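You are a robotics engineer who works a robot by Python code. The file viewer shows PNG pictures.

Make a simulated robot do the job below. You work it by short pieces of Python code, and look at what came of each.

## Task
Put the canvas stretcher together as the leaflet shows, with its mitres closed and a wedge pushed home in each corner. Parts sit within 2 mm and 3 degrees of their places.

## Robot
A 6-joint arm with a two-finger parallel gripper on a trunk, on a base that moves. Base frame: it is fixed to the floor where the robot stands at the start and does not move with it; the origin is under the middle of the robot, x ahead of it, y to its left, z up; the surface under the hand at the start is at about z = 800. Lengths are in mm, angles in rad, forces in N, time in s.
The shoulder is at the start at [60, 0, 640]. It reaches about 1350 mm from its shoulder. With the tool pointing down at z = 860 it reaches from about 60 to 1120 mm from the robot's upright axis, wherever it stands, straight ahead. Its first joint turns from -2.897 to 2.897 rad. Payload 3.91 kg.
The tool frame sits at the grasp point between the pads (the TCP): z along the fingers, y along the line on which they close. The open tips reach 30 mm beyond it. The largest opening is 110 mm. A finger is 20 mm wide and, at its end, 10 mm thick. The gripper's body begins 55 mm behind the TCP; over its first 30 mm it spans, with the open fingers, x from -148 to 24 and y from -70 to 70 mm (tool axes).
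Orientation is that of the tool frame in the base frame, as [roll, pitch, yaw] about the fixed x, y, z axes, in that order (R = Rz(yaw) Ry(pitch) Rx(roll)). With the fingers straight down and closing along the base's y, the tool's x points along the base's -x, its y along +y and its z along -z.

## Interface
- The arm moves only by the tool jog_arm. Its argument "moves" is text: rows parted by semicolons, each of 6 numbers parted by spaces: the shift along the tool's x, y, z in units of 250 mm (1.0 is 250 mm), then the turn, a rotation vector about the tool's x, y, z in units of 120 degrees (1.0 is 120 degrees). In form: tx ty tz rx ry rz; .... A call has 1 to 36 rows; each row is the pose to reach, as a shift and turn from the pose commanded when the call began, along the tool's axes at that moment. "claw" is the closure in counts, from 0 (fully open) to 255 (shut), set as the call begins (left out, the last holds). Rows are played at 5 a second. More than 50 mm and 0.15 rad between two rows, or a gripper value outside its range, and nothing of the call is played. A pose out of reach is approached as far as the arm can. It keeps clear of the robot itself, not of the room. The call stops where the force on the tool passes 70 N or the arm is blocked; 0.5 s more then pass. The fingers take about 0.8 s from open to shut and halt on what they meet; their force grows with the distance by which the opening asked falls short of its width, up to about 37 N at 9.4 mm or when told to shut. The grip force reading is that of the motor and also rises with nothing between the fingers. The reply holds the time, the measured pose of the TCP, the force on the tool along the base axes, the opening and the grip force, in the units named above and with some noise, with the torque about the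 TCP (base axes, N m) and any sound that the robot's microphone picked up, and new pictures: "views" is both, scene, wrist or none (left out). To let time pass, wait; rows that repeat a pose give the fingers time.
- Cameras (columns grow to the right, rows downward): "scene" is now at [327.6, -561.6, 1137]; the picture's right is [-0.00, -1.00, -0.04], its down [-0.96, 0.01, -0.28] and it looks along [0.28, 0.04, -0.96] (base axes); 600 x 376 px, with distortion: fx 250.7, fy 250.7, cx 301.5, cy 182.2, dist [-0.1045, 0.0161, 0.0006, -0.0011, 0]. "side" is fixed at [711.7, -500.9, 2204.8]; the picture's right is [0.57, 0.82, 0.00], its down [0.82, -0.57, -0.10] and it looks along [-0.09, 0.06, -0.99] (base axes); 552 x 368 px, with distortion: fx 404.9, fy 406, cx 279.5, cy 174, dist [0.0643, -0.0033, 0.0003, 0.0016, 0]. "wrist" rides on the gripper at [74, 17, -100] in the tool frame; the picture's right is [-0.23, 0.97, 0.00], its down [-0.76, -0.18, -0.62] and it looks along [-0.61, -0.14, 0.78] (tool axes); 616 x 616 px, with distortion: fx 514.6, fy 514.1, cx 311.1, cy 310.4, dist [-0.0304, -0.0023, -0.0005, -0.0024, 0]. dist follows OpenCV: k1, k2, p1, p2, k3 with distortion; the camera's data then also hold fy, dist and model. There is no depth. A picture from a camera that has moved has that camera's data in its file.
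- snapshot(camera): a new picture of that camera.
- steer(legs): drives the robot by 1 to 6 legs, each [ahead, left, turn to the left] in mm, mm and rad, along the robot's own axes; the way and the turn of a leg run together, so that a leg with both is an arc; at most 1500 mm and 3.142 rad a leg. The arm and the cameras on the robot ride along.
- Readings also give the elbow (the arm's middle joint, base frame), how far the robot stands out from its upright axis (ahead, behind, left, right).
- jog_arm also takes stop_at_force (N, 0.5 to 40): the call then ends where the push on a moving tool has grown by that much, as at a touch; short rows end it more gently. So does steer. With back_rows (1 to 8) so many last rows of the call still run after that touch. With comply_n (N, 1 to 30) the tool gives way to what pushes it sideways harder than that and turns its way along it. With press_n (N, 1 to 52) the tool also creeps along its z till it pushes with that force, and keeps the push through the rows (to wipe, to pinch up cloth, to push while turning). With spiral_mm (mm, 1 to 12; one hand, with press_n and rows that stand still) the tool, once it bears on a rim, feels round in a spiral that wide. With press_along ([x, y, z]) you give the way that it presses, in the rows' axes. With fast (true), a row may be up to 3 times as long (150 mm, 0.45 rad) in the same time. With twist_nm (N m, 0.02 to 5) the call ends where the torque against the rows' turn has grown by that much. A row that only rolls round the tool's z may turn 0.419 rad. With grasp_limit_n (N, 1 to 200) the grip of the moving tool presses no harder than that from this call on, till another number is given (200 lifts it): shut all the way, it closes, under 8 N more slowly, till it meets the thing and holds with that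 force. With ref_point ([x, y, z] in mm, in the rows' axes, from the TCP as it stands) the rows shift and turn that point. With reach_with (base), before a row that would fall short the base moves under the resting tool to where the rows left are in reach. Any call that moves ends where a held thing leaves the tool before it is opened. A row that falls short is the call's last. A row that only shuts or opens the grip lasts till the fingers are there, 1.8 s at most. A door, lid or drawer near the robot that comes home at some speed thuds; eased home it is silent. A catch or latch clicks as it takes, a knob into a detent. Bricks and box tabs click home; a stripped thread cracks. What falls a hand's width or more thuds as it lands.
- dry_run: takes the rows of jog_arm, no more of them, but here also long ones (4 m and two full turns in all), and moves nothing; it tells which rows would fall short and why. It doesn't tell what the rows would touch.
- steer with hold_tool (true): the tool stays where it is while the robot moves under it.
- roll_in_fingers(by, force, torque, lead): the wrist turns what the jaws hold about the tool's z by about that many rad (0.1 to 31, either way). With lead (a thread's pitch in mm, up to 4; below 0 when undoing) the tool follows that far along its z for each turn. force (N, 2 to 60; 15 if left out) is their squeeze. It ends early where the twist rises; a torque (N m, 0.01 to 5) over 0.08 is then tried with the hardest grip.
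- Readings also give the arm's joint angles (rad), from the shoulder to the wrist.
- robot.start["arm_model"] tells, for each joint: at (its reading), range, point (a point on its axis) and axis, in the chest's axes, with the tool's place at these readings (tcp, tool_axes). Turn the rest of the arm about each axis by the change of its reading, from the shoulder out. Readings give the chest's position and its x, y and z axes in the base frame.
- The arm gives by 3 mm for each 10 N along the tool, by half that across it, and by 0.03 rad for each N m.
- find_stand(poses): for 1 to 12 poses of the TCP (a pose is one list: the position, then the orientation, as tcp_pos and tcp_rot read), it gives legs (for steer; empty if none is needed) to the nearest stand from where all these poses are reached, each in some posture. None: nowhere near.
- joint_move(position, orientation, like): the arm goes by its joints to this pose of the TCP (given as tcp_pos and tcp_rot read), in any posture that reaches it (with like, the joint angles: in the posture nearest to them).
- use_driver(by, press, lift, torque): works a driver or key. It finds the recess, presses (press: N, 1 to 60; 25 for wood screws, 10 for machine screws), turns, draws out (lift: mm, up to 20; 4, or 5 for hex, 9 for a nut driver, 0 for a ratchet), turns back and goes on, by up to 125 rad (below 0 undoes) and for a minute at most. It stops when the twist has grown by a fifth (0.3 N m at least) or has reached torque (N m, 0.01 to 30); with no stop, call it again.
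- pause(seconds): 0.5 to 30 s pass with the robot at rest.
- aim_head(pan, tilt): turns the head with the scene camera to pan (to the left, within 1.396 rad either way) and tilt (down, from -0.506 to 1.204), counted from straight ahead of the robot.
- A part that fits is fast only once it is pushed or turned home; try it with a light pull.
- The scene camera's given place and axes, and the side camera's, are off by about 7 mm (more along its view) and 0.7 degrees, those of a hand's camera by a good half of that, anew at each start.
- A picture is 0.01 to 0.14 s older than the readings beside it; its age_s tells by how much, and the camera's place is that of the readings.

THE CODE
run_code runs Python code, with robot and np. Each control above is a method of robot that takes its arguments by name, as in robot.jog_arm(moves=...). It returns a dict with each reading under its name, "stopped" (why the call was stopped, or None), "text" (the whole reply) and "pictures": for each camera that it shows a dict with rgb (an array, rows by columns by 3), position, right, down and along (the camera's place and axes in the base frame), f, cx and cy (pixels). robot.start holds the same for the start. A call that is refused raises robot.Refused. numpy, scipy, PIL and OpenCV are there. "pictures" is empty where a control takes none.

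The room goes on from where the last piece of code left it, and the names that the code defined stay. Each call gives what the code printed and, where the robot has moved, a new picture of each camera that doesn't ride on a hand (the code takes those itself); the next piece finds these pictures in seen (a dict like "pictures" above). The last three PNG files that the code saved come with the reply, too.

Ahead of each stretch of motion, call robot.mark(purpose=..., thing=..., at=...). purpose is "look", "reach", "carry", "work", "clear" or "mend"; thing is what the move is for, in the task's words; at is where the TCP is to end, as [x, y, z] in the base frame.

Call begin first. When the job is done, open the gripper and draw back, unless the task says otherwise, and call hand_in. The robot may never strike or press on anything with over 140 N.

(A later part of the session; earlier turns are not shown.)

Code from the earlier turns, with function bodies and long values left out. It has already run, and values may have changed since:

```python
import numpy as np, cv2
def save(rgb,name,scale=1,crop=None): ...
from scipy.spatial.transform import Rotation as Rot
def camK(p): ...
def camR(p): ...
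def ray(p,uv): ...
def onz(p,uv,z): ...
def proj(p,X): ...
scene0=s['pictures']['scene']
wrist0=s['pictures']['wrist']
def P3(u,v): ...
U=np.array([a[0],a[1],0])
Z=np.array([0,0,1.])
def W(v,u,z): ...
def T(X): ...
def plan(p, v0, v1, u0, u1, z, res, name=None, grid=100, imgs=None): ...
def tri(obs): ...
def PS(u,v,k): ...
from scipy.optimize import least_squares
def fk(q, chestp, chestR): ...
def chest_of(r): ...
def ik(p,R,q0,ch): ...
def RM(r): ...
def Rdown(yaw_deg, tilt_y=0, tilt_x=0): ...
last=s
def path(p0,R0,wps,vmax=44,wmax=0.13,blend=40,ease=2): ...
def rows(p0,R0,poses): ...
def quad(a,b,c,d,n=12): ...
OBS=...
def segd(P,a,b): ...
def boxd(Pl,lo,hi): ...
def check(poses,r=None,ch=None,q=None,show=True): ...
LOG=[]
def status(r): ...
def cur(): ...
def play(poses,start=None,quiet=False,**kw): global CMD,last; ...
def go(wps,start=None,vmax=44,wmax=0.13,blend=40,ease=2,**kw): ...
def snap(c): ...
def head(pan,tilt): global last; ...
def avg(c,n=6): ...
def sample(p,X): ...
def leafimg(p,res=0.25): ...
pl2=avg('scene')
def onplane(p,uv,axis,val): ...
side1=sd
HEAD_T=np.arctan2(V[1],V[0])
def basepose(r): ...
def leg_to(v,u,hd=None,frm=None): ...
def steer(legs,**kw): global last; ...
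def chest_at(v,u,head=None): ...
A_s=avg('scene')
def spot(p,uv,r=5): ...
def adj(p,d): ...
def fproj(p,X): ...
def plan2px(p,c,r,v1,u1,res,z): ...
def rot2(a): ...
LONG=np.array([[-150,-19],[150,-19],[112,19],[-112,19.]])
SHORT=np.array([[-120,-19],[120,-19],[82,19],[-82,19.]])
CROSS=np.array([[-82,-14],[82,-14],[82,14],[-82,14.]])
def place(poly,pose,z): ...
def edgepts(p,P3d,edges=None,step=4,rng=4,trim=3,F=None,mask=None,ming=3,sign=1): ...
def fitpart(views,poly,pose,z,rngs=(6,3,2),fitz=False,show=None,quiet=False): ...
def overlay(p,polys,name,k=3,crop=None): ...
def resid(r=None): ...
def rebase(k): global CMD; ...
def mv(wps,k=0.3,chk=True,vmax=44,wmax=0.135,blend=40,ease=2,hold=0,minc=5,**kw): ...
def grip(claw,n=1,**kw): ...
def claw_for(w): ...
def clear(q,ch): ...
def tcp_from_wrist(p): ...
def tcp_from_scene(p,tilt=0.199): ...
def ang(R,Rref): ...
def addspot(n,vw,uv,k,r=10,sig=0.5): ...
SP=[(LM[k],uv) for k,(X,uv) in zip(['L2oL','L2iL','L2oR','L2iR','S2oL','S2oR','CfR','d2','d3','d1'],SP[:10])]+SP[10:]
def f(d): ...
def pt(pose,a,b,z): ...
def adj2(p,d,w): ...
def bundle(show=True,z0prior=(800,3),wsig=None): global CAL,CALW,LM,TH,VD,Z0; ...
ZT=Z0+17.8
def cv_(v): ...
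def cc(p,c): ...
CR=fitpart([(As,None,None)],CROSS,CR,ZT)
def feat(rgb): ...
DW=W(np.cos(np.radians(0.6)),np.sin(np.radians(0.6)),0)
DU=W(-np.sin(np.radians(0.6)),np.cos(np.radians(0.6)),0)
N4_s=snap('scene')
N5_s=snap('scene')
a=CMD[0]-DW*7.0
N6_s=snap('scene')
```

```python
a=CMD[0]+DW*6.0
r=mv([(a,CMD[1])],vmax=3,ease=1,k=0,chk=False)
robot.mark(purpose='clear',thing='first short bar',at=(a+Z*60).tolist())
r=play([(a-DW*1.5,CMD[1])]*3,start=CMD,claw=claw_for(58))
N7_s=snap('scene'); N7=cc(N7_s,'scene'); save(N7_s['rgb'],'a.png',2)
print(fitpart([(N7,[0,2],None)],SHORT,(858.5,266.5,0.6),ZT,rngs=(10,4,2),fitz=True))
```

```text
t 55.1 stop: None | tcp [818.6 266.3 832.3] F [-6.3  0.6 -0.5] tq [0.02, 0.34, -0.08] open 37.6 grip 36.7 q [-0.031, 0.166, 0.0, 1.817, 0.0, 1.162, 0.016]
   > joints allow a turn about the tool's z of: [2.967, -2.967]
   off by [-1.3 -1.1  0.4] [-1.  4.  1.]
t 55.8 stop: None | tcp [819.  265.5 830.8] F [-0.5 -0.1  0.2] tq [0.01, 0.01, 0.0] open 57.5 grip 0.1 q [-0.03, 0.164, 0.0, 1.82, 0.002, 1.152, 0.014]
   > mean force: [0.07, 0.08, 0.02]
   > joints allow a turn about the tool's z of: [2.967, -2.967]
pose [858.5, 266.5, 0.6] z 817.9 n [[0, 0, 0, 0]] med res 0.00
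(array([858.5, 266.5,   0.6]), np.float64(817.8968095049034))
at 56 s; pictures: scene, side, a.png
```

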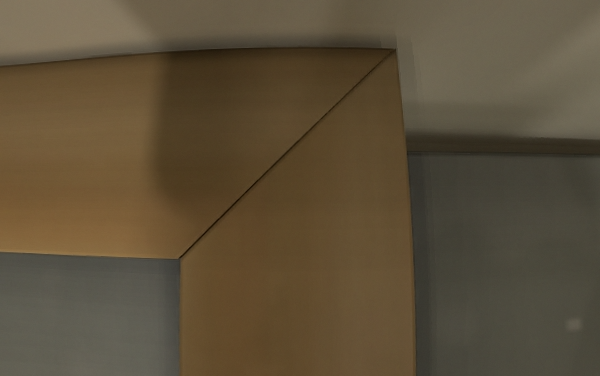

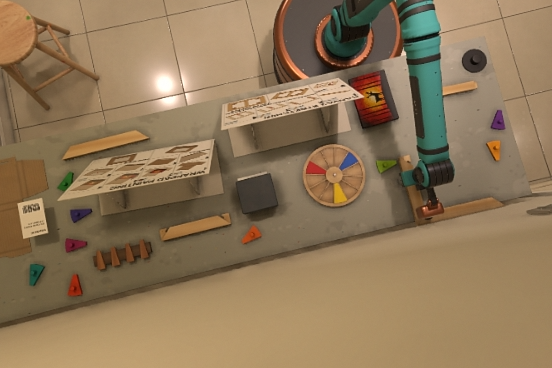

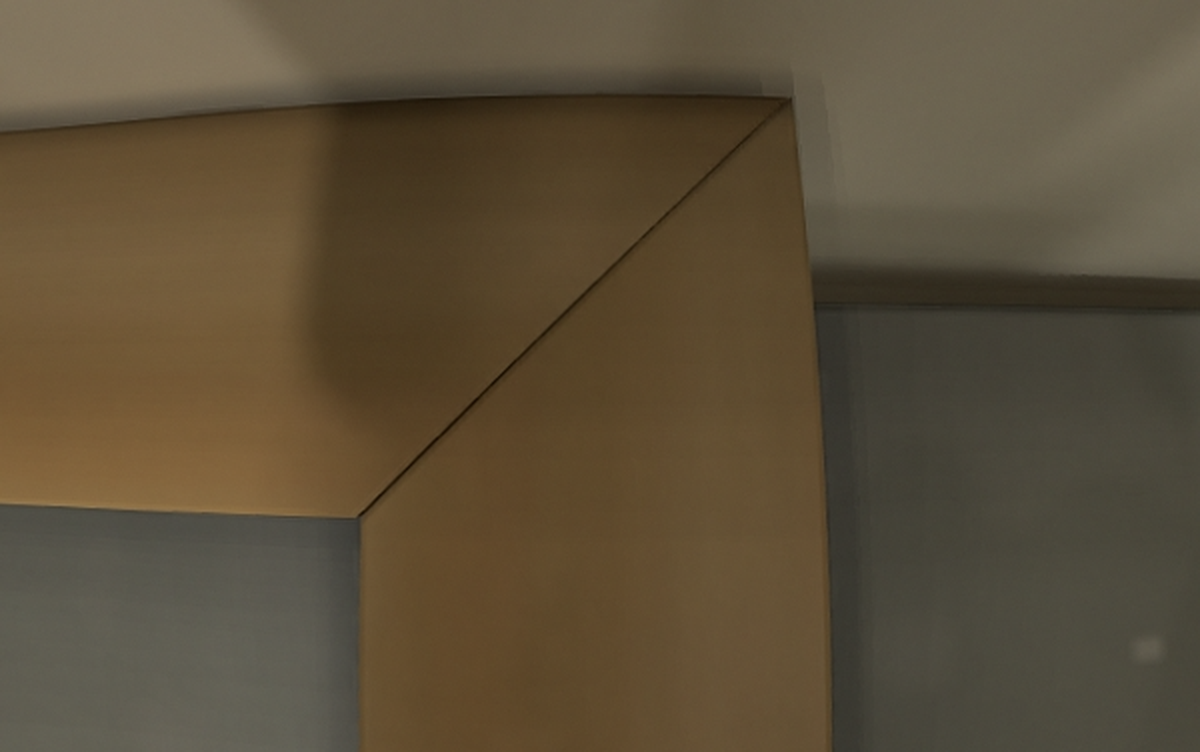

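```python
def sidefit(poly,p0,img=None): return fitpart([(cc(img or side1,'side'),None,None)],poly,p0,ZT,rngs=(3,2,2))
# refresh side calibration against the final landmarks
SP=[(LM[k],uv) for k,(X,uv) in zip(['L2oL','L2iL','L2oR','L2iR','S2oL','S2oR','CfR','d2','d3','d1'],SP[:10])]
SP.append((onz(cc(wrist0,'wrist'),PS(197,246,1.5),ZT)[0],PS(447,414,3)))
SP.append((onz(cc(scene0,'scene'),PS(689,407,2.5),Z0+3)[0],PS(703,471,3)))
def f(d): return np.r_[(fproj(adj(side1,d),[a for a,b in SP])-np.array([b for a,b in SP])).ravel()/0.5,d[:3]/np.array([5,5,8]),d[3:]/10]
SIDECAL=least_squares(f,np.zeros(6)).x; sidec=adj(side1,SIDECAL); print(SIDECAL)
S1=sidefit(SHORT,S1side); L1=sidefit(LONG,L1side); sidefit(CROSS,CR)
X,e=tri([(sidec,PS(664,390,3)),(cc(scene0,'scene'),PS(358,48,2.5))]); print(T(X),e)
X,e=tri([(sidec,PS(1091,292,3)),(cc(pl2,'scene'),PS(1176,274,3))]); print(T(X),e)
print(T(onz(sidec,[PS(664,390,3),PS(1091,292,3),PS(628,521,3),PS(173,601,3)],1070)))
def basegap(v,u):
    legs=[((430,485),(-447,-398)),((415,470),(565,620))]
    return min(np.hypot(max(a[0]-v,0,v-a[1]),max(b[0]-u,0,u-b[1])) for a,b in legs)-305
def qguess(p,R,ch):
    w=p-R[:,2]*205; d=ch[1].T@(w-ch[0]); az=np.arctan2(d[1],d[0]); hx=ch[1].T@(-R[:,0]); yw=np.arctan2(hx[1],hx[0])
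    return np.array([-az,0.2,0,1.6,0,1.3,np.clip(-((yw-az+np.pi)%(2*np.pi)-np.pi),-2.9,2.9)])
def evalpose(p,R,v,u,hd=0):
    ch=chest_at(v,u,HEAD_T+np.radians(hd)); q,e=ik(p,R,qguess(p,R,ch),ch); c=clear(q,ch); return e,q,c
g=pt(S1,40,0,832); print(T(g))
for tl in (0,15):
  for v,u in ((90,-300),(90,-150),(90,0),(150,-200),(200,-150),(200,-50),(200,50),(230,-50),(230,50),(230,130),(200,150)):
    R=Rdown(-89,tilt_y=-tl); p=g-Z*30+(-R[:,2])*30+Z*(10*np.sin(np.radians(tl)))
    e,q,c=evalpose(p,R,v,u); print(tl,v,u,'leg %.0f'%basegap(v,u),'e %.0f'%e,{k:c[k] for k in c})
```

```text
[ 3.1 -0.4  2.3 -0.5  3.  -4.7]
pose [817.35, -482.74, 90.93] z 817.9 n [[59, 8, 40, 10]] med res 0.06
pose [471.36, -725.72, 91.99] z 817.9 n [[74, 12, 55, 12]] med res 0.04
pose [550.38, 486.57, -91.47] z 817.9 n [[40, 6, 40, 6]] med res 0.04
[ 572.3 -304.9 1063.8] [0.2 1.7]
[ 568.9  114.4 1064.2] [0.3 0.7]
[[ 573.3 -303.9 1070. ]
 [ 570.8  112.2 1070. ]
 [ 687.4 -362.4 1070. ]
 [ 668.1 -780.3 1070. ]]
[ 816.7 -442.7  832. ]
0 90 -300 leg 49 e 0 {'leaf1': (64, 'fore'), 'leaf2': (-20, 'fore'), 'box': (44, 'cam'), 'edge': (136, 'upper'), 'wall': (107, 'body')}
0 90 -150 leg 116 e 0 {'leaf1': (32, 'fore'), 'leaf2': (-21, 'fore'), 'box': (44, 'cam'), 'edge': (124, 'upper'), 'wall': (107, 'body')}
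0 90 0 leg 218 e 0 {'leaf1': (19, 'fore'), 'leaf2': (-23, 'fore'), 'box': (44, 'cam'), 'edge': (106, 'upper'), 'wall': (107, 'body')}
0 150 -200 leg 38 e 0 {'leaf1': (45, 'fore'), 'leaf2': (-16, 'fore'), 'box': (44, 'cam'), 'edge': (89, 'upper'), 'wall': (107, 'body')}
0 200 -150 leg 33 e 0 {'leaf1': (43, 'fore'), 'leaf2': (-12, 'fore'), 'box': (44, 'cam'), 'edge': (49, 'upper'), 'wall': (107, 'body')}
0 200 -50 leg 112 e 0 {'leaf1': (42, 'fore'), 'leaf2': (-11, 'fore'), 'box': (44, 'cam'), 'edge': (38, 'upper'), 'wall': (107, 'body')}
0 200 50 leg 199 e 0 {'leaf1': (41, 'fore'), 'leaf2': (-5, 'fore'), 'box': (44, 'cam'), 'edge': (27, 'upper'), 'wall': (107, 'body')}
0 230 -50 leg 96 e 0 {'leaf1': (34, 'upper'), 'leaf2': (-8, 'fore'), 'box': (44, 'cam'), 'edge': (15, 'upper'), 'wall': (107, 'body')}
0 230 50 leg 186 e 0 {'leaf1': (23, 'upper'), 'leaf2': (-1, 'fore'), 'box': (44, 'cam'), 'edge': (5, 'upper'), 'wall': (107, 'body')}
0 230 130 leg 168 e 0 {'leaf1': (13, 'upper'), 'leaf2': (6, 'fore'), 'box': (44, 'cam'), 'edge': (-5, 'upper'), 'wall': (107, 'body')}
0 200 150 leg 162 e 0 {'leaf1': (32, 'upper'), 'leaf2': (3, 'fore'), 'box': (44, 'cam'), 'edge': (15, 'upper'), 'wall': (107, 'body')}
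15 90 -300 leg 49 e 0 {'leaf1': (35, 'fore'), 'leaf2': (-25, 'fore'), 'box': (9, 'cam'), 'edge': (139, 'upper'), 'wall': (107, 'body')}
15 90 -150 leg 116 e 0 {'leaf1': (23, 'fore'), 'leaf2': (-10, 'fore'), 'box': (9, 'cam'), 'edge': (130, 'upper'), 'wall': (107, 'body')}
15 90 0 leg 218 e 0 {'leaf1': (20, 'fore'), 'leaf2': (10, 'fore'), 'box': (9, 'cam'), 'edge': (114, 'upper'), 'wall': (107, 'body')}
15 150 -200 leg 38 e 0 {'leaf1': (30, 'fore'), 'leaf2': (-12, 'fore'), 'box': (9, 'cam'), 'edge': (94, 'upper'), 'wall': (107, 'body')}
15 200 -150 leg 33 e 0 {'leaf1': (36, 'fore'), 'leaf2': (-1, 'fore'), 'box': (9, 'cam'), 'edge': (54, 'upper'), 'wall': (107, 'body')}
15 200 -50 leg 112 e 0 {'leaf1': (39, 'fore'), 'leaf2': (13, 'fore'), 'box': (9, 'cam'), 'edge': (45, 'upper'), 'wall': (107, 'body')}
15 200 50 leg 199 e 0 {'leaf1': (40, 'fore'), 'leaf2': (26, 'fore'), 'box': (9, 'cam'), 'edge': (34, 'upper'), 'wall': (107, 'body')}
15 230 -50 leg 96 e 0 {'leaf1': (41, 'upper'), 'leaf2': (16, 'fore'), 'box': (9, 'cam'), 'edge': (22, 'upper'), 'wall': (107, 'body')}
15 230 50 leg 186 e 0 {'leaf1': (30, 'upper'), 'leaf2': (29, 'fore'), 'box': (9, 'cam'), 'edge': (11, 'upper'), 'wall': (107, 'body')}
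15 230 130 leg 168 e 0 {'leaf1': (21, 'upper'), 'leaf2': (37, 'fore'), 'box': (9, 'cam'), 'edge': (2, 'upper'), 'wall': (107, 'body')}
15 200 150 leg 162 e 0 {'leaf1': (36, 'fore'), 'leaf2': (36, 'fore'), 'box': (9, 'cam'), 'edge': (22, 'upper'), 'wall': (107, 'body')}
at 56 s; pictures: none, as the robot has not moved
```

```python
save(A_s['rgb'],'a.png',10,(350,250,420,330)); save(pl2['rgb'],'b.png',12,(270,10,330,75))
OBS['leaf1']=quad((417,-306,803),(415,113,803),(569,114,1065),(572,-305,1065),8)
OBS['leaf2']=quad((537,-360,803),(517,-783,803),(667,-783,1065),(687,-362,1065),8)
OBS['box']=np.r_[quad((703,-314,883),(703,-194,883),(808,-194,883),(808,-314,883),6),quad((703,-314,883),(808,-314,883),(808,-314,800),(703,-314,800),6)]
def grasp_pose(tip,yaw,tl,zlow):
    R=Rdown(yaw,tilt_y=-tl); t=np.array(tip,float).copy(); t[2]=zlow+10*np.sin(np.radians(abs(tl))); return t-R[:,2]*30,R
for a,tl in ((70,0),(60,8),(50,12),(40,15),(10,25)):
  for v,u in ((150,100),(190,100),(190,170),(150,200)):
    p,R=grasp_pose(pt(S1,a,0,0),-89,tl,809 if a>20 else 802)
    e,q,c=evalpose(p,R,v,u); print(a,tl,v,u,'e %.0f'%e,{k:c[k] for k in c if k!='wall'})
```

```text
70 0 150 100 e 0 {'leaf1': (35, 'fore'), 'leaf2': (6, 'fore'), 'box': (42, 'cam'), 'edge': (60, 'upper')}
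70 0 190 100 e 0 {'leaf1': (44, 'fore'), 'leaf2': (11, 'fore'), 'box': (42, 'cam'), 'edge': (32, 'upper')}
70 0 190 170 e 0 {'leaf1': (38, 'fore'), 'leaf2': (16, 'fore'), 'box': (42, 'cam'), 'edge': (24, 'upper')}
70 0 150 200 e 0 {'leaf1': (23, 'fore'), 'leaf2': (13, 'fore'), 'box': (42, 'cam'), 'edge': (45, 'upper')}
60 8 150 100 e 0 {'leaf1': (36, 'fore'), 'leaf2': (18, 'fore'), 'box': (29, 'cam'), 'edge': (63, 'upper')}
60 8 190 100 e 0 {'leaf1': (45, 'fore'), 'leaf2': (22, 'fore'), 'box': (29, 'cam'), 'edge': (35, 'upper')}
60 8 190 170 e 0 {'leaf1': (40, 'fore'), 'leaf2': (28, 'fore'), 'box': (29, 'cam'), 'edge': (26, 'upper')}
60 8 150 200 e 0 {'leaf1': (26, 'fore'), 'leaf2': (26, 'fore'), 'box': (29, 'cam'), 'edge': (49, 'upper')}
50 12 150 100 e 0 {'leaf1': (36, 'fore'), 'leaf2': (21, 'fore'), 'box': (21, 'cam'), 'edge': (64, 'upper')}
50 12 190 100 e 0 {'leaf1': (44, 'fore'), 'leaf2': (25, 'fore'), 'box': (21, 'cam'), 'edge': (36, 'upper')}
50 12 190 170 e 0 {'leaf1': (40, 'fore'), 'leaf2': (31, 'fore'), 'box': (21, 'cam'), 'edge': (27, 'upper')}
50 12 150 200 e 0 {'leaf1': (26, 'fore'), 'leaf2': (30, 'fore'), 'box': (21, 'cam'), 'edge': (50, 'upper')}
40 15 150 100 e 0 {'leaf1': (35, 'fore'), 'leaf2': (22, 'fore'), 'box': (17, 'cam'), 'edge': (64, 'upper')}
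40 15 190 100 e 0 {'leaf1': (43, 'fore'), 'leaf2': (26, 'fore'), 'box': (17, 'cam'), 'edge': (36, 'upper')}
40 15 190 170 e 0 {'leaf1': (39, 'fore'), 'leaf2': (32, 'fore'), 'box': (17, 'cam'), 'edge': (27, 'upper')}
40 15 150 200 e 0 {'leaf1': (25, 'fore'), 'leaf2': (31, 'fore'), 'box': (17, 'cam'), 'edge': (50, 'upper')}
10 25 150 100 e 0 {'leaf1': (27, 'fore'), 'leaf2': (26, 'fore'), 'box': (16, 'cam'), 'edge': (63, 'upper')}
10 25 190 100 e 0 {'leaf1': (36, 'fore'), 'leaf2': (30, 'fore'), 'box': (16, 'cam'), 'edge': (35, 'upper')}
10 25 190 170 e 0 {'leaf1': (32, 'fore'), 'leaf2': (37, 'fore'), 'box': (16, 'cam'), 'edge': (27, 'upper')}
10 25 150 200 e 0 {'leaf1': (18, 'fore'), 'leaf2': (37, 'fore'), 'box': (16, 'cam'), 'edge': (50, 'upper')}
at 56 s; pictures: a.png, b.png
```

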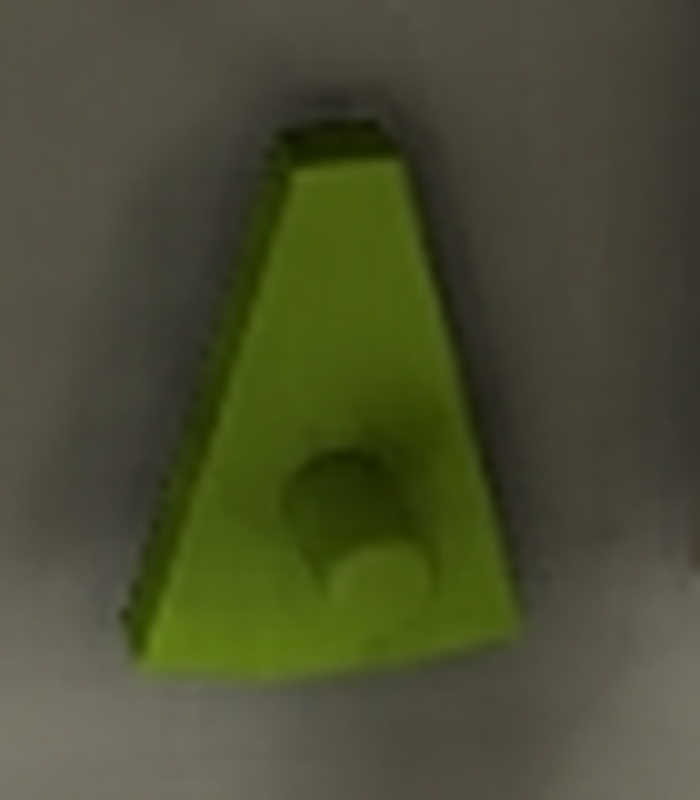

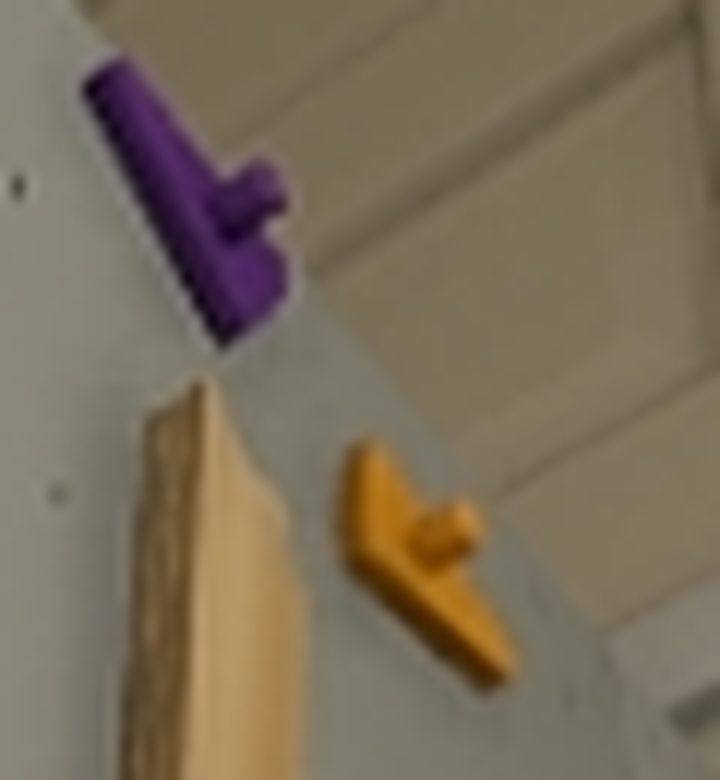

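```python
rebase(0.6)
gS,RS=grasp_pose(pt(S1,5,0,0),S1[2]-180,25,802.5)
robot.mark(purpose='clear',thing='first short bar',at=W(735,215,990).tolist())
r=mv([(CMD[0]+Z*45,CMD[1]),(W(735,215,990),Rdown(-35,-10))],blend=25)
robot.mark(purpose='reach',thing='second short bar',at=gS.tolist())
head(0,0.0)
r=steer([leg_to(175,140)])
CMD=cur()
ps=path(*CMD,[(W(825,-330,1010),Rdown(-85,-22)),(gS+Z*95+U*0,RS)],blend=60); check(ps)
check(path(*ps[-1],[(gS,RS)]),q=check(ps,show=False))
print(sidefit(SHORT,(858.5,267,0.6),snap('side')))
```

```text
n 8 ikerr 0.0 dq 0.12 q [0.02, -0.07, 0.0, 1.8, -0.1, 1.26, 0.61] {'leaf1': (115, 'body', 7), 'leaf2': (498, 'head', 7), 'box': (348, 'head', 7), 'edge': (137, 'upper', 0), 'wall': (35, 'head', 0)} elbow [ 158.6  251.2 1234.6]
t 57.9 stop: None | tcp [734.5 214.7 990.3] F [-0.4  0.3 -0.5] tq [0.02, 0.02, 0.03] open 57.5 grip 0.1 q [0.019, -0.073, 0.0, 1.803, -0.099, 1.267, 0.611]
   > joints allow a turn about the tool's z of: [2.269, -3.491]
   off by [-0.5 -0.3  0.3] [ 1.4  0.9 -0.4]
t 60.3 stop: None | tcp [815.3 109.4 991.2] F [-0.1 -0.6 -0.2] tq [-0.03, 0.03, 0.01] open 57.5 grip 0.0 q [0.017, -0.075, 0.0, 1.803, -0.101, 1.269, 0.609]
base [174.2 138.9   0. ] head 0.1 [210.2, 64.4, -0.375]
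n 16 ikerr 0.0 dq 0.06 q [0.73, 0.33, 0.0, 1.45, -0.36, 1.08, 0.95] {'leaf1': (65, 'upper', 15), 'leaf2': (58, 'fore', 15), 'box': (87, 'cam', 15), 'edge': (47, 'upper', 15), 'wall': (53, 'head', 0)} elbow [ 409.6  -15.6 1185.3]
n 5 ikerr 0.0 dq 0.05 q [0.73, 0.36, 0.0, 1.58, -0.4, 0.93, 1.02] {'leaf1': (30, 'fore', 4), 'leaf2': (30, 'fore', 3), 'box': (20, 'cam', 4), 'edge': (41, 'upper', 4), 'wall': (107, 'body', 0)} elbow [ 423.4  -27.8 1177. ]
pose [852.28, 268.78, 0.66] z 817.9 n [[36, 9, 31, 2]] med res 0.05
[852.3 268.8   0.7]
at 60 s; pictures: scene, side
```

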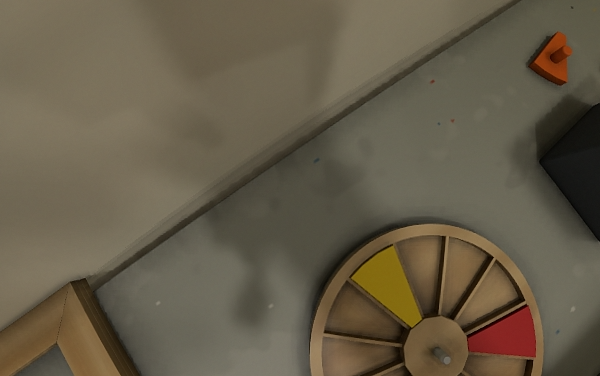

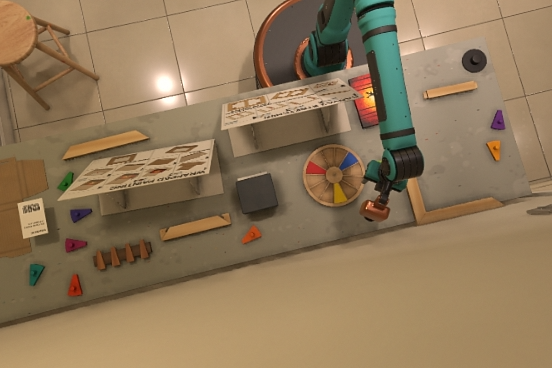

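```python
r=mv([(W(825,-330,1010),Rdown(-85,-22)),(gS+Z*95,RS)],blend=60,chk=False,claw=claw_for(64))
O_s=snap('scene'); O_w=snap('wrist'); O_r=last; Os=cc(O_s,'scene'); Ow=cc(O_w,'wrist')
save(O_s['rgb'],'a.png',3); save(O_w['rgb'],'b.png',1.5)
S1a=fitpart([(Os,None,None)],SHORT,S1,ZT,rngs=(8,4,2))
S1b=fitpart([(Ow,None,lambda uv: uv[1]<330 and 210<uv[0]<405)],SHORT,S1a,ZT,rngs=(8,4,2))
```

```text
t 64.7 stop: None | tcp [ 816.2 -463.   927.4] F [-0.2 -0.7 -1.1] tq [-0.01, 0.02, -0.01] open 63.5 grip 0.1 q [0.728, 0.318, 0.0, 1.468, -0.361, 1.079, 0.953]
   > joints allow a turn about the tool's z of: [1.92, -3.84]
   off by [-0.9  2.  -1.5] [1.2 5.1 1.9]
pose [818.53, -481.62, 91.04] z 817.9 n [[22, 0, 12, 12]] med res 0.04
pose [817.9, -484.91, 90.97] z 817.9 n [[34, 0, 27, 11]] med res 0.24
at 65 s; pictures: scene, side, a.png, b.png
```

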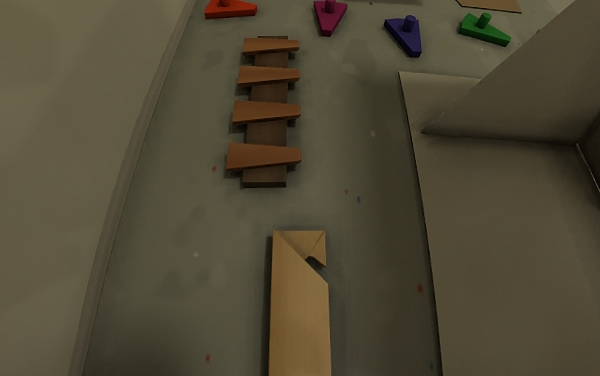

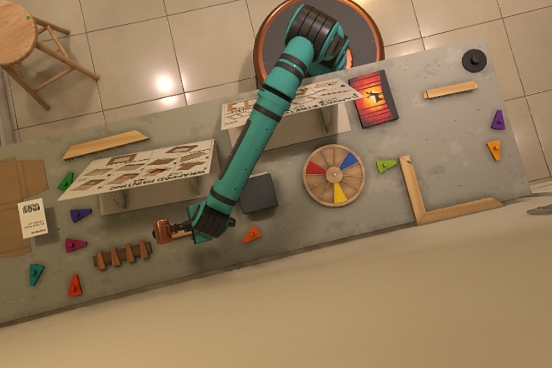

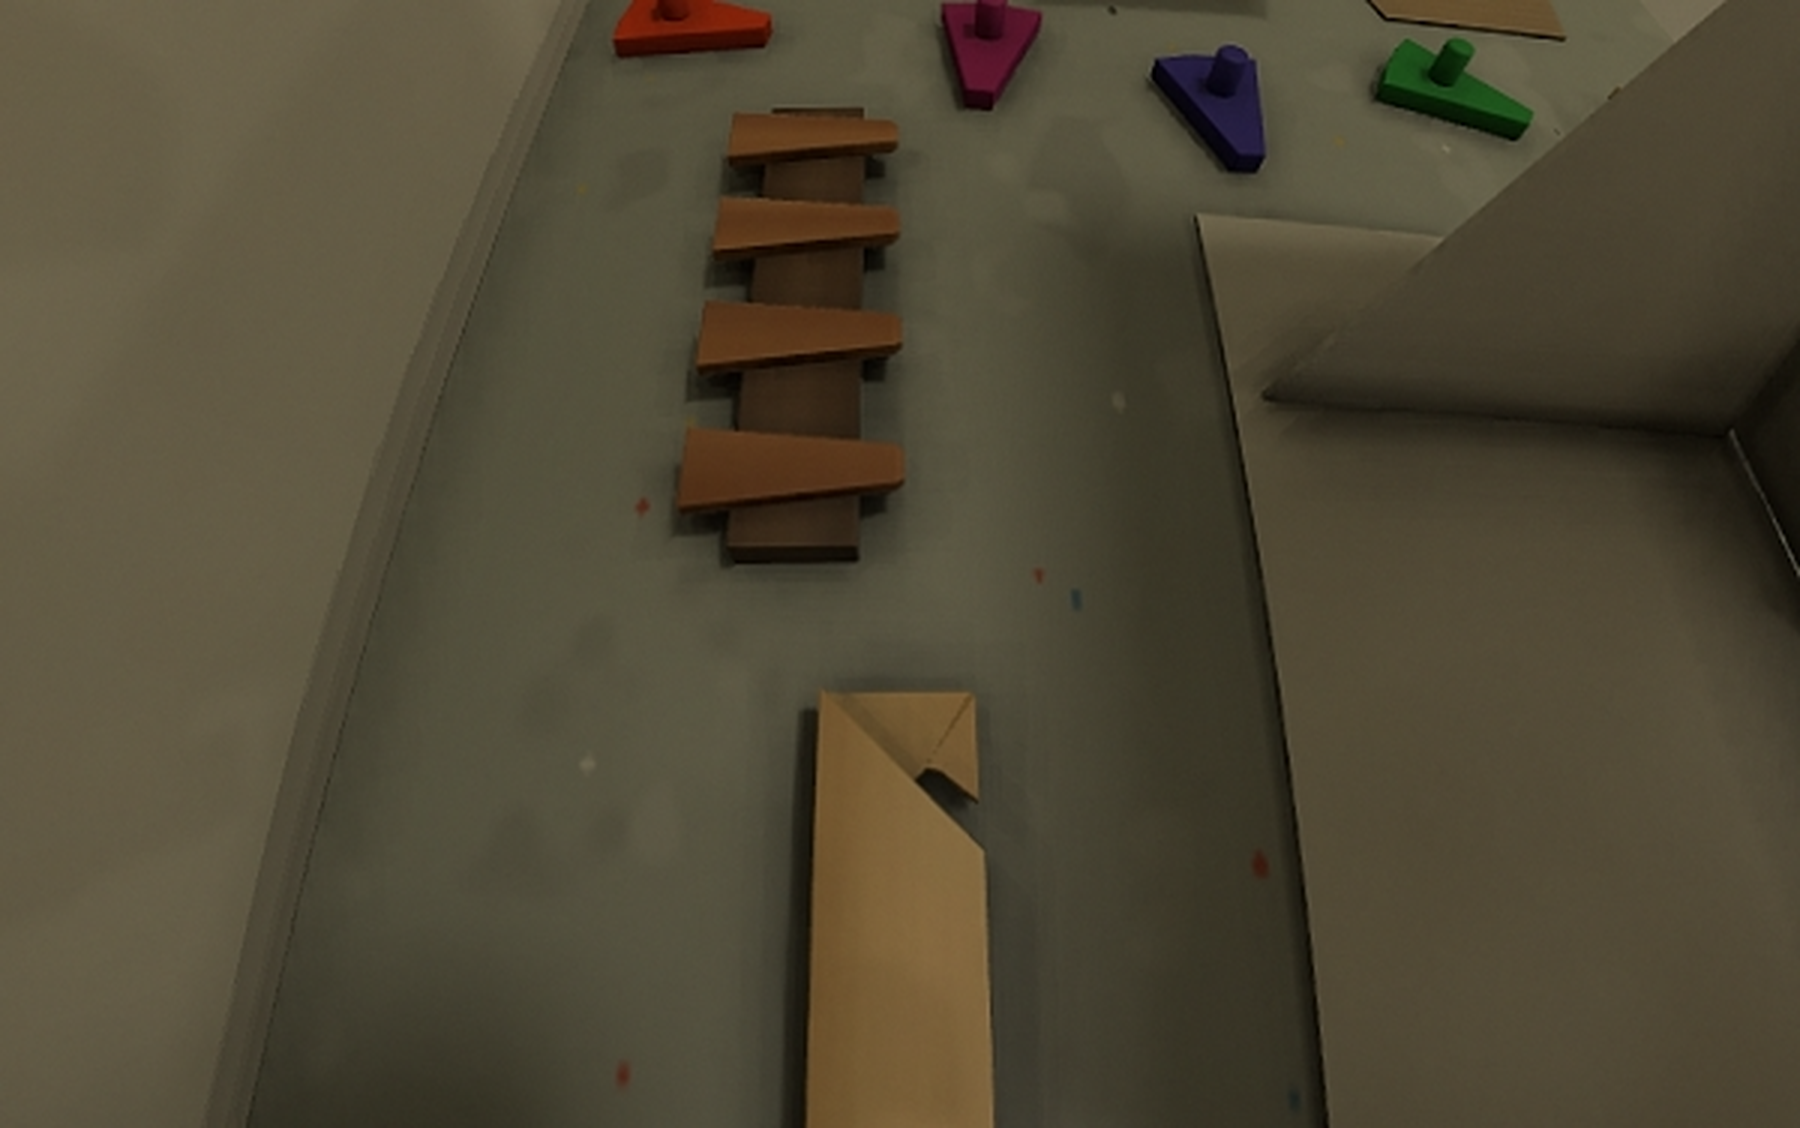

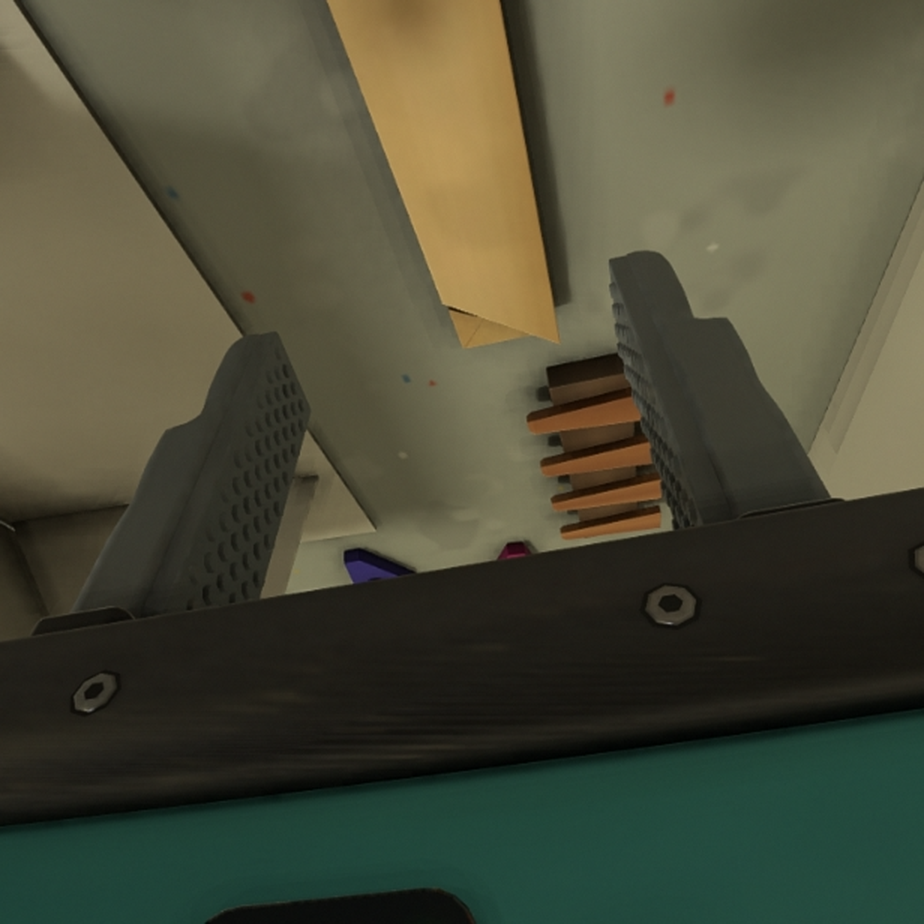

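```python
S1=np.array([818.3,-482.0,91.0])
gS,RS=grasp_pose(pt(S1,5,0,0),S1[2]-180,25,802.8)
r=mv([(gS,RS)],vmax=22)
r=grip(255)
P_s=snap('scene'); P_w=snap('wrist'); P_r=last; Ps=cc(P_s,'scene')
save(P_s['rgb'],'a.png',2)
S1h,zz=fitpart([(Ps,None,None)],SHORT,S1,ZT,rngs=(8,4,2),fitz=True)
print(T(last['tcp_pos']),ang(RM(last),RS))
```

```text
n 7 ikerr 0.0 dq 0.03 q [0.73, 0.36, 0.0, 1.59, -0.4, 0.93, 1.03] {'leaf1': (31, 'fore', 6), 'leaf2': (30, 'fore', 5), 'box': (20, 'cam', 6), 'edge': (42, 'upper', 5), 'wall': (106, 'body', 4)} elbow [ 423.2  -28.9 1178.7]
t 66.6 stop: None | tcp [ 819.3 -464.9  832.4] F [-0.   0.3  0.2] tq [0.03, -0.01, 0.0] open 63.5 grip 0.1 q [0.726, 0.354, 0.0, 1.592, -0.396, 0.925, 1.026]
   > joints allow a turn about the tool's z of: [1.92, -4.014]
   off by [ 1.3 -0.6 -1.8] [ 1.4 -1.4 -0.4]
t 67.2 stop: None | tcp [ 819.  -464.5  834.1] F [-0.2  1.3  0.1] tq [-0.0, 0.03, 0.03] open 37.4 grip 37.0 q [0.726, 0.354, 0.0, 1.59, -0.394, 0.929, 1.025]
   > mean force: [0.02, -0.48, 0.01]
   > joints allow a turn about the tool's z of: [1.92, -4.014]
pose [819.17, -482.41, 90.97] z 817.8 n [[16, 0, 7, 12]] med res 0.04
[ 819.  -464.5  834.1] [ 3.3  0.6 -1.3]
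at 67 s; pictures: scene, side, a.png
```

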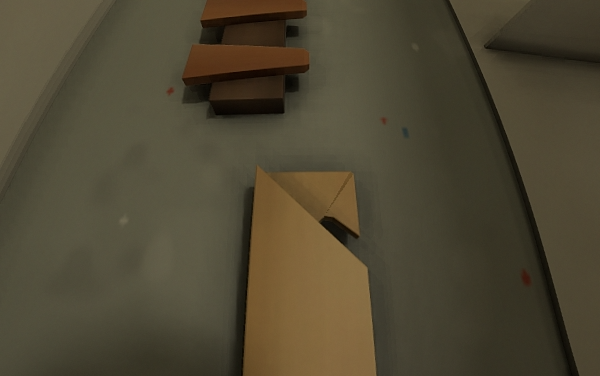

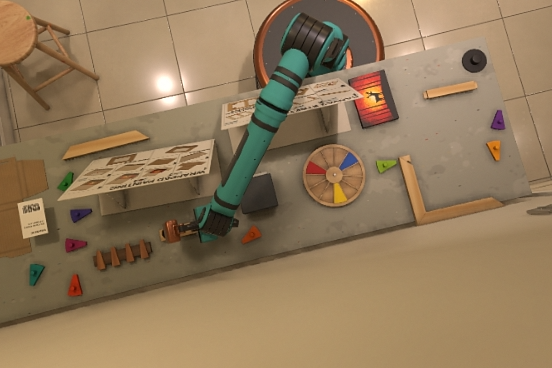

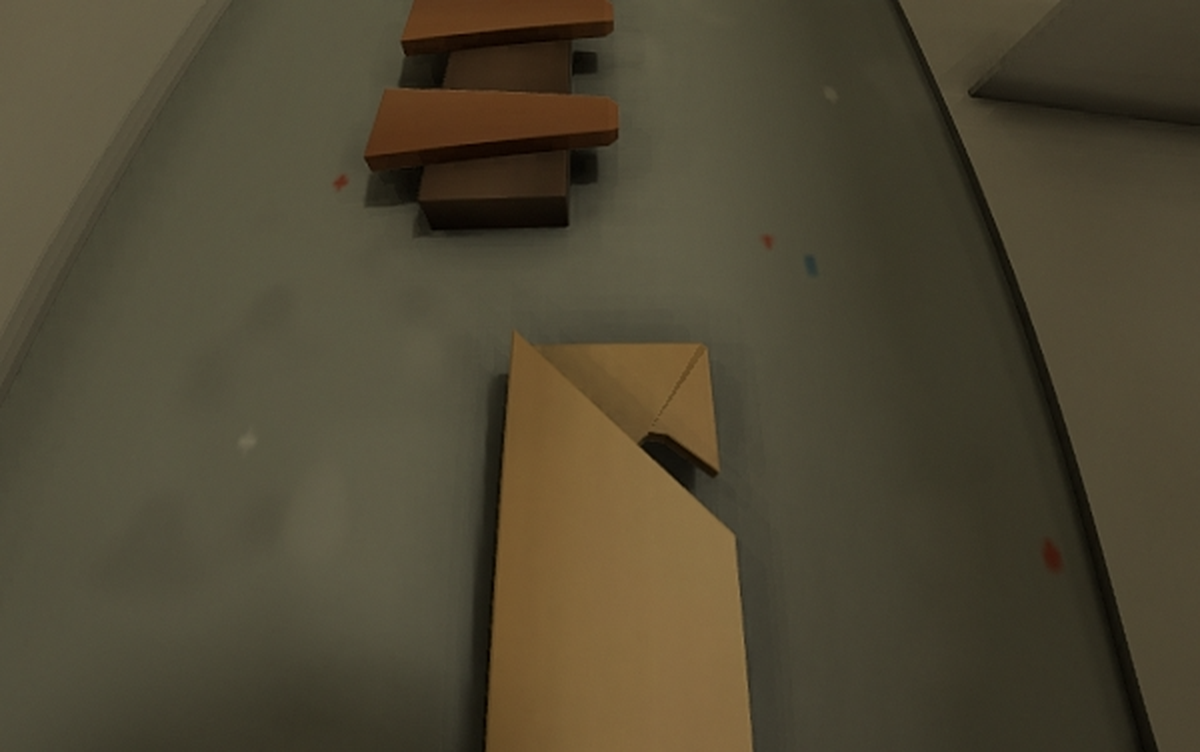

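```python
def tool_for(hold,pose,dz=0):
    p,R,ps0=hold; Rz=Rot.from_euler('z',pose[2]-ps0[2],degrees=True).as_matrix()
    return W(pose[0],pose[1],0)+Rz@(p-W(ps0[0],ps0[1],0))+Z*dz, Rz@R
pavg=(np.array(LOG[-1]['tcp_pos'])+np.array(LOG[-2]['tcp_pos']))/2
HOLD=(pavg,RM(last),S1h)
e,Re=tool_for(HOLD,(812.4,529.0,180.6),45); print(T(e))
robot.mark(purpose='carry',thing='second short bar',at=(e-Z*45).tolist())
wps=[(CMD[0]+Z*125,CMD[1]),(W(820,-250,975),Rdown(-85,-25)),(W(790,250,950),Rdown(-32,-25)),(e+Z*20-U*30,Re),(e,Re)]
r=mv(wps,vmax=47,blend=50)
Q_s=snap('scene'); Q_w=snap('wrist'); Q_r=last; Qs=cc(Q_s,'scene')
save(Q_s['rgb'],'a.png',3)
```

```text
[794.7 529.1 878.2]
n 27 ikerr 0.0 dq 0.08 q [-0.69, 0.07, 0.0, 1.88, -0.35, 0.87, 0.87] {'leaf1': (36, 'fore', 0), 'leaf2': (30, 'fore', 0), 'box': (25, 'cam', 0), 'edge': (42, 'upper', 0), 'wall': (77, 'head', 23)} elbow [ 304.1  195.4 1228.4]
t 73.8 stop: None | tcp [794.4 527.9 878.7] F [-0.7  0.5 -0.3] tq [0.01, -0.01, 0.03] open 37.5 grip 37.2 q [-0.688, 0.066, 0.0, 1.887, -0.356, 0.874, 0.866]
   > joints allow a turn about the tool's z of: [2.094, -3.84]
   off by [-0.3 -1.2  0.5] [-1.8 -1.  -0.2]
at 74 s; pictures: scene, side, a.png
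```

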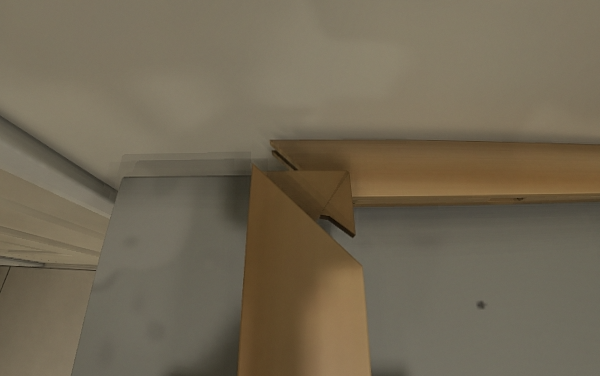

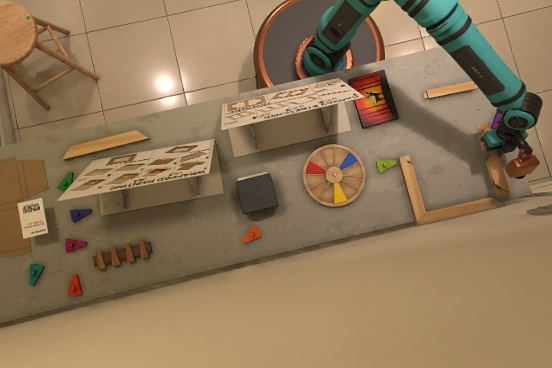

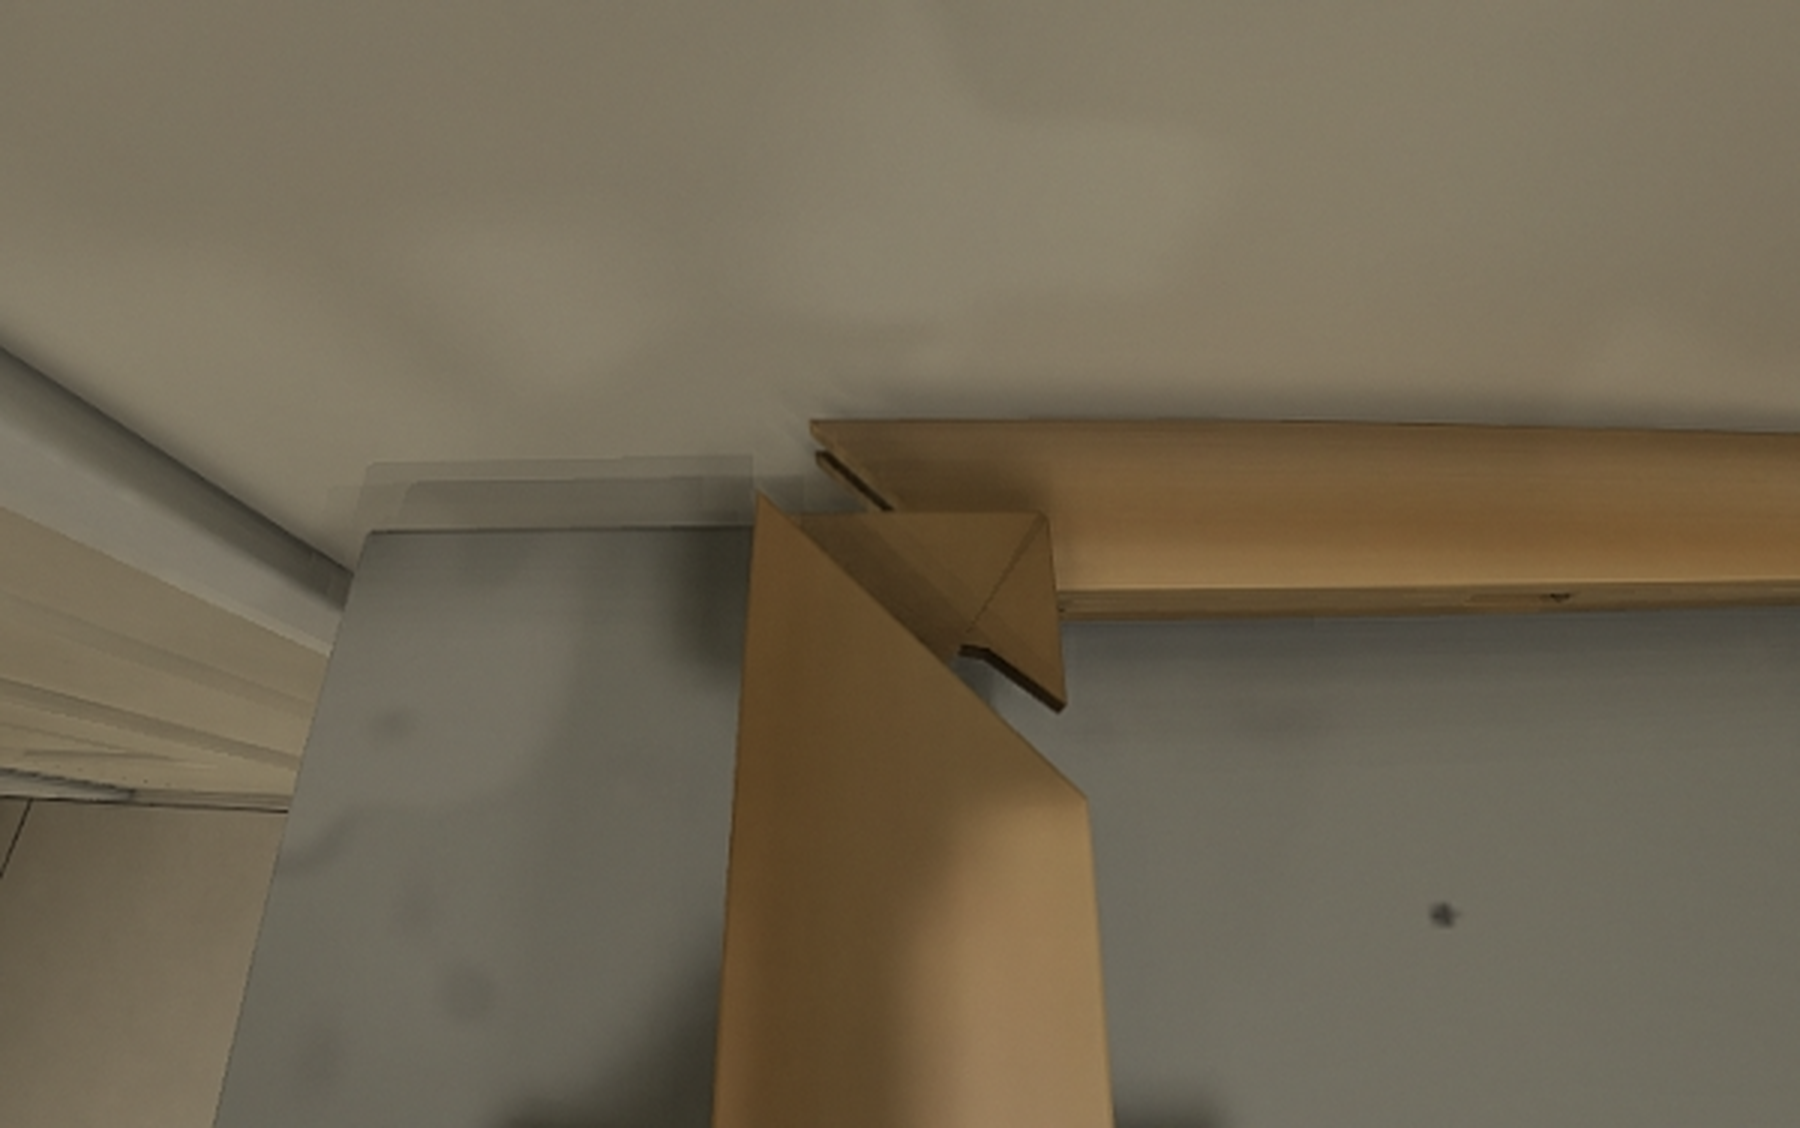

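```python
print(P_r['head pan, tilt'],Q_r['head pan, tilt'])
zh=ZT+878.5-HOLD[0][2]
Hp,zz=fitpart([(Qs,[0,2,3],None)],SHORT,(812.4,529,180.6),zh,rngs=(10,4,2),fitz=True)
print('held tip',T(onz(Qs,[PS(758,490,3),PS(1088,800,3)],zh)),T(place(SHORT,Hp,zz)))
print('long tip',T(onz(Qs,PS(810,420,3),ZT)),'edges',T(onz(Qs,[PS(1200,420,3),PS(1795,434,3),PS(1100,591,3),PS(1795,579,3)],ZT)),'d2',T(onz(Qs,PS(1443,914,3),Z0)),T(LM['d2']))
Qw=cc(Q_w,'wrist')
print(fitpart([(Qw,[0,2],lambda uv: uv[1]<160)],SHORT,Hp,zh,rngs=(10,4,2),fitz=True))
save(Q_w['rgb'],'a.png',1.5)
plan(sidec,730,860,510,630,Z0+8,0.15,'b.png',grid=10);
```

```text
[0.0, 0.0] [0.0, 0.0]
pose [812.52, 529.61, 180.45] z 863.7 n [[17, 0, 7, 12]] med res 0.05
held tip [[932.6 549.6 863.1]
 [894.5 511.1 863.1]] [[932.4 549.6 863.7]
 [692.4 547.7 863.7]
 [730.7 510.  863.7]
 [894.7 511.3 863.7]]
long tip [[974.4 550.3 817.9]] edges [[975.2 468.6 817.9]
 [976.7 313.9 817.9]
 [936.7 494.4 817.9]
 [938.6 336.6 817.9]] d2 [[877.9 429.  800.1]] [878.5 428.8 800.1]
pose [806.62, 529.81, 180.27] z 865.1 n [[9, 0, 7, 0]] med res 0.07
(array([806.6, 529.8, 180.3]), np.float64(865.1384962113842))
at 74 s; pictures: a.png, b.png
```

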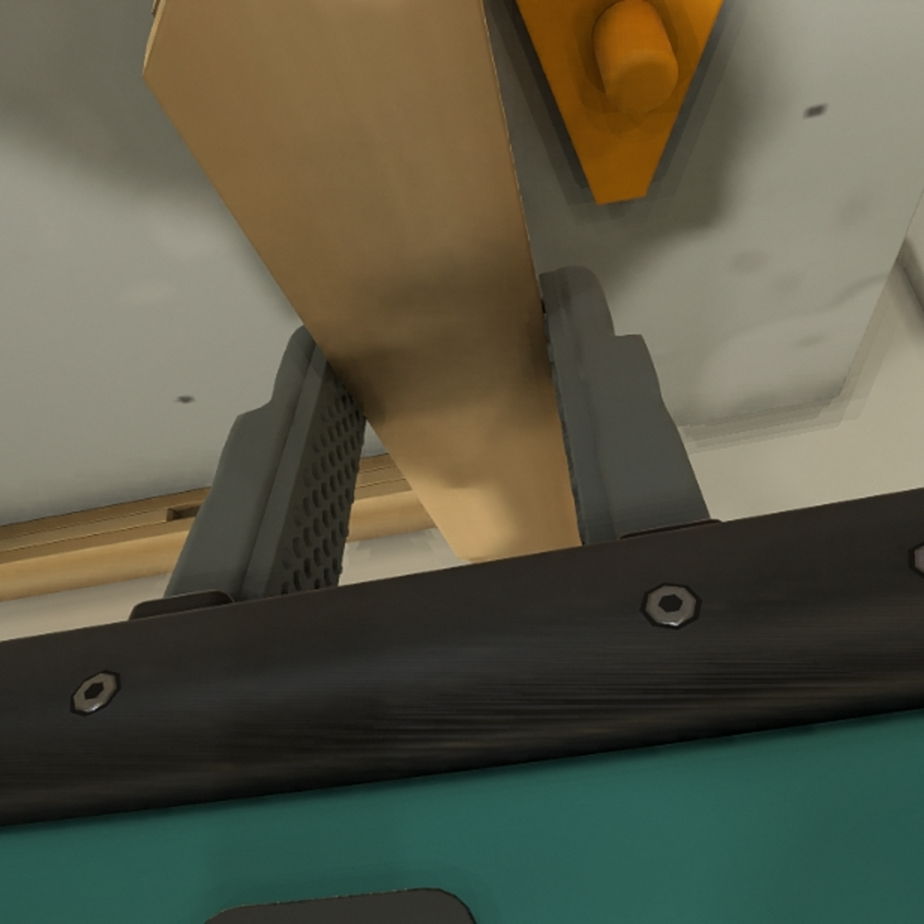

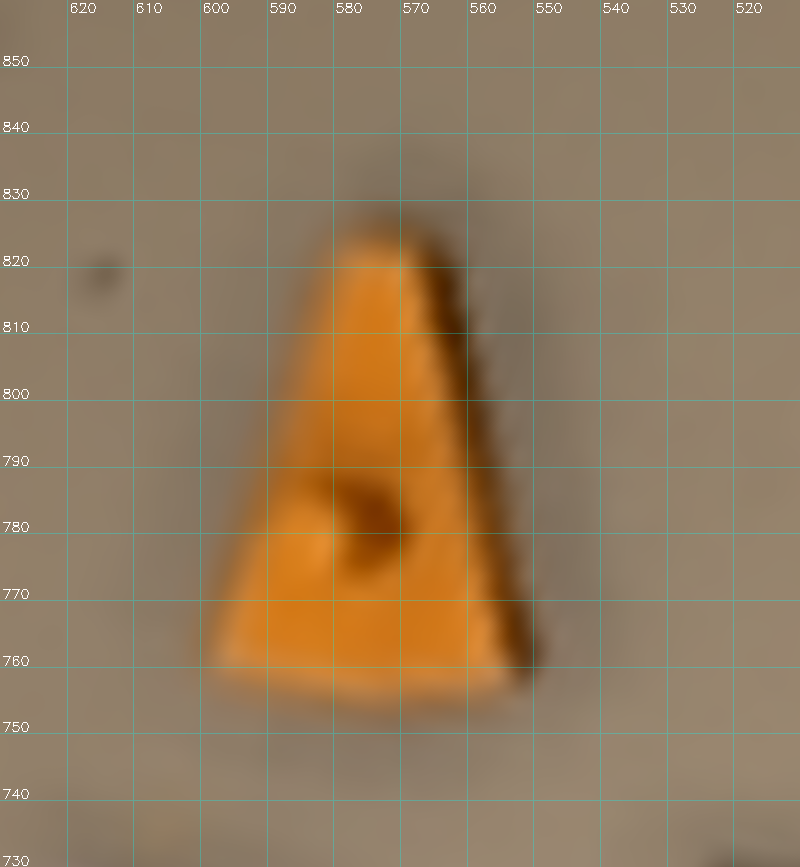

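```python
print('orange',T(onz(Qw,[PS(520,5,1.5),PS(597,204,1.5),PS(645,196,1.5)],Z0+8)),'knob top',T(onz(Qw,[PS(604,80,1.5),PS(678,75,1.5)],Z0+22)))
def yawed(R,deg): return Rot.from_euler('z',deg,degrees=True).as_matrix()@R
e=CMD[0]+DW*1.0+DU*0.1; e[2]=HOLD[0][2]-0.6
r=mv([(e,yawed(CMD[1],0.15))],vmax=14,hold=2,k=0,chk=False)
R_s=snap('scene'); Rs_=cc(R_s,'scene')
save(R_s['rgb'],'a.png',4,(150,50,500,330))
Hp,zz=fitpart([(Rs_,[0,2,3],None)],SHORT,(813.4,529.8,180.6),ZT,rngs=(10,4,2),fitz=True); print(T(place(SHORT,Hp,zz)))
```

```text
orange [[770.1 554.3 808.1]
 [823.2 565.5 808.1]
 [823.9 576.9 808.1]] knob top [[778.7 566.7 822.1]
 [781.2 580.1 822.1]]
t 75.4 stop: None | tcp [795.5 528.1 832.6] F [ 0.1  0.4 -0.5] tq [0.01, -0.01, 0.0] open 37.5 grip 36.9 q [-0.686, 0.094, 0.0, 1.941, -0.384, 0.796, 0.906]
   > mean force: [0.44, 0.16, -0.34]
   > joints allow a turn about the tool's z of: [2.094, -3.84]
   off by [-0.1 -0.8 -0. ] [-1.3 -0.7 -2.7]
pose [813.82, 530.0, 180.54] z 818.0 n [[17, 0, 7, 11]] med res 0.04
[[933.6 550.1 818. ]
 [693.6 547.9 818. ]
 [732.  510.2 818. ]
 [896.  511.8 818. ]]
at 75 s; pictures: scene, side, a.png
```

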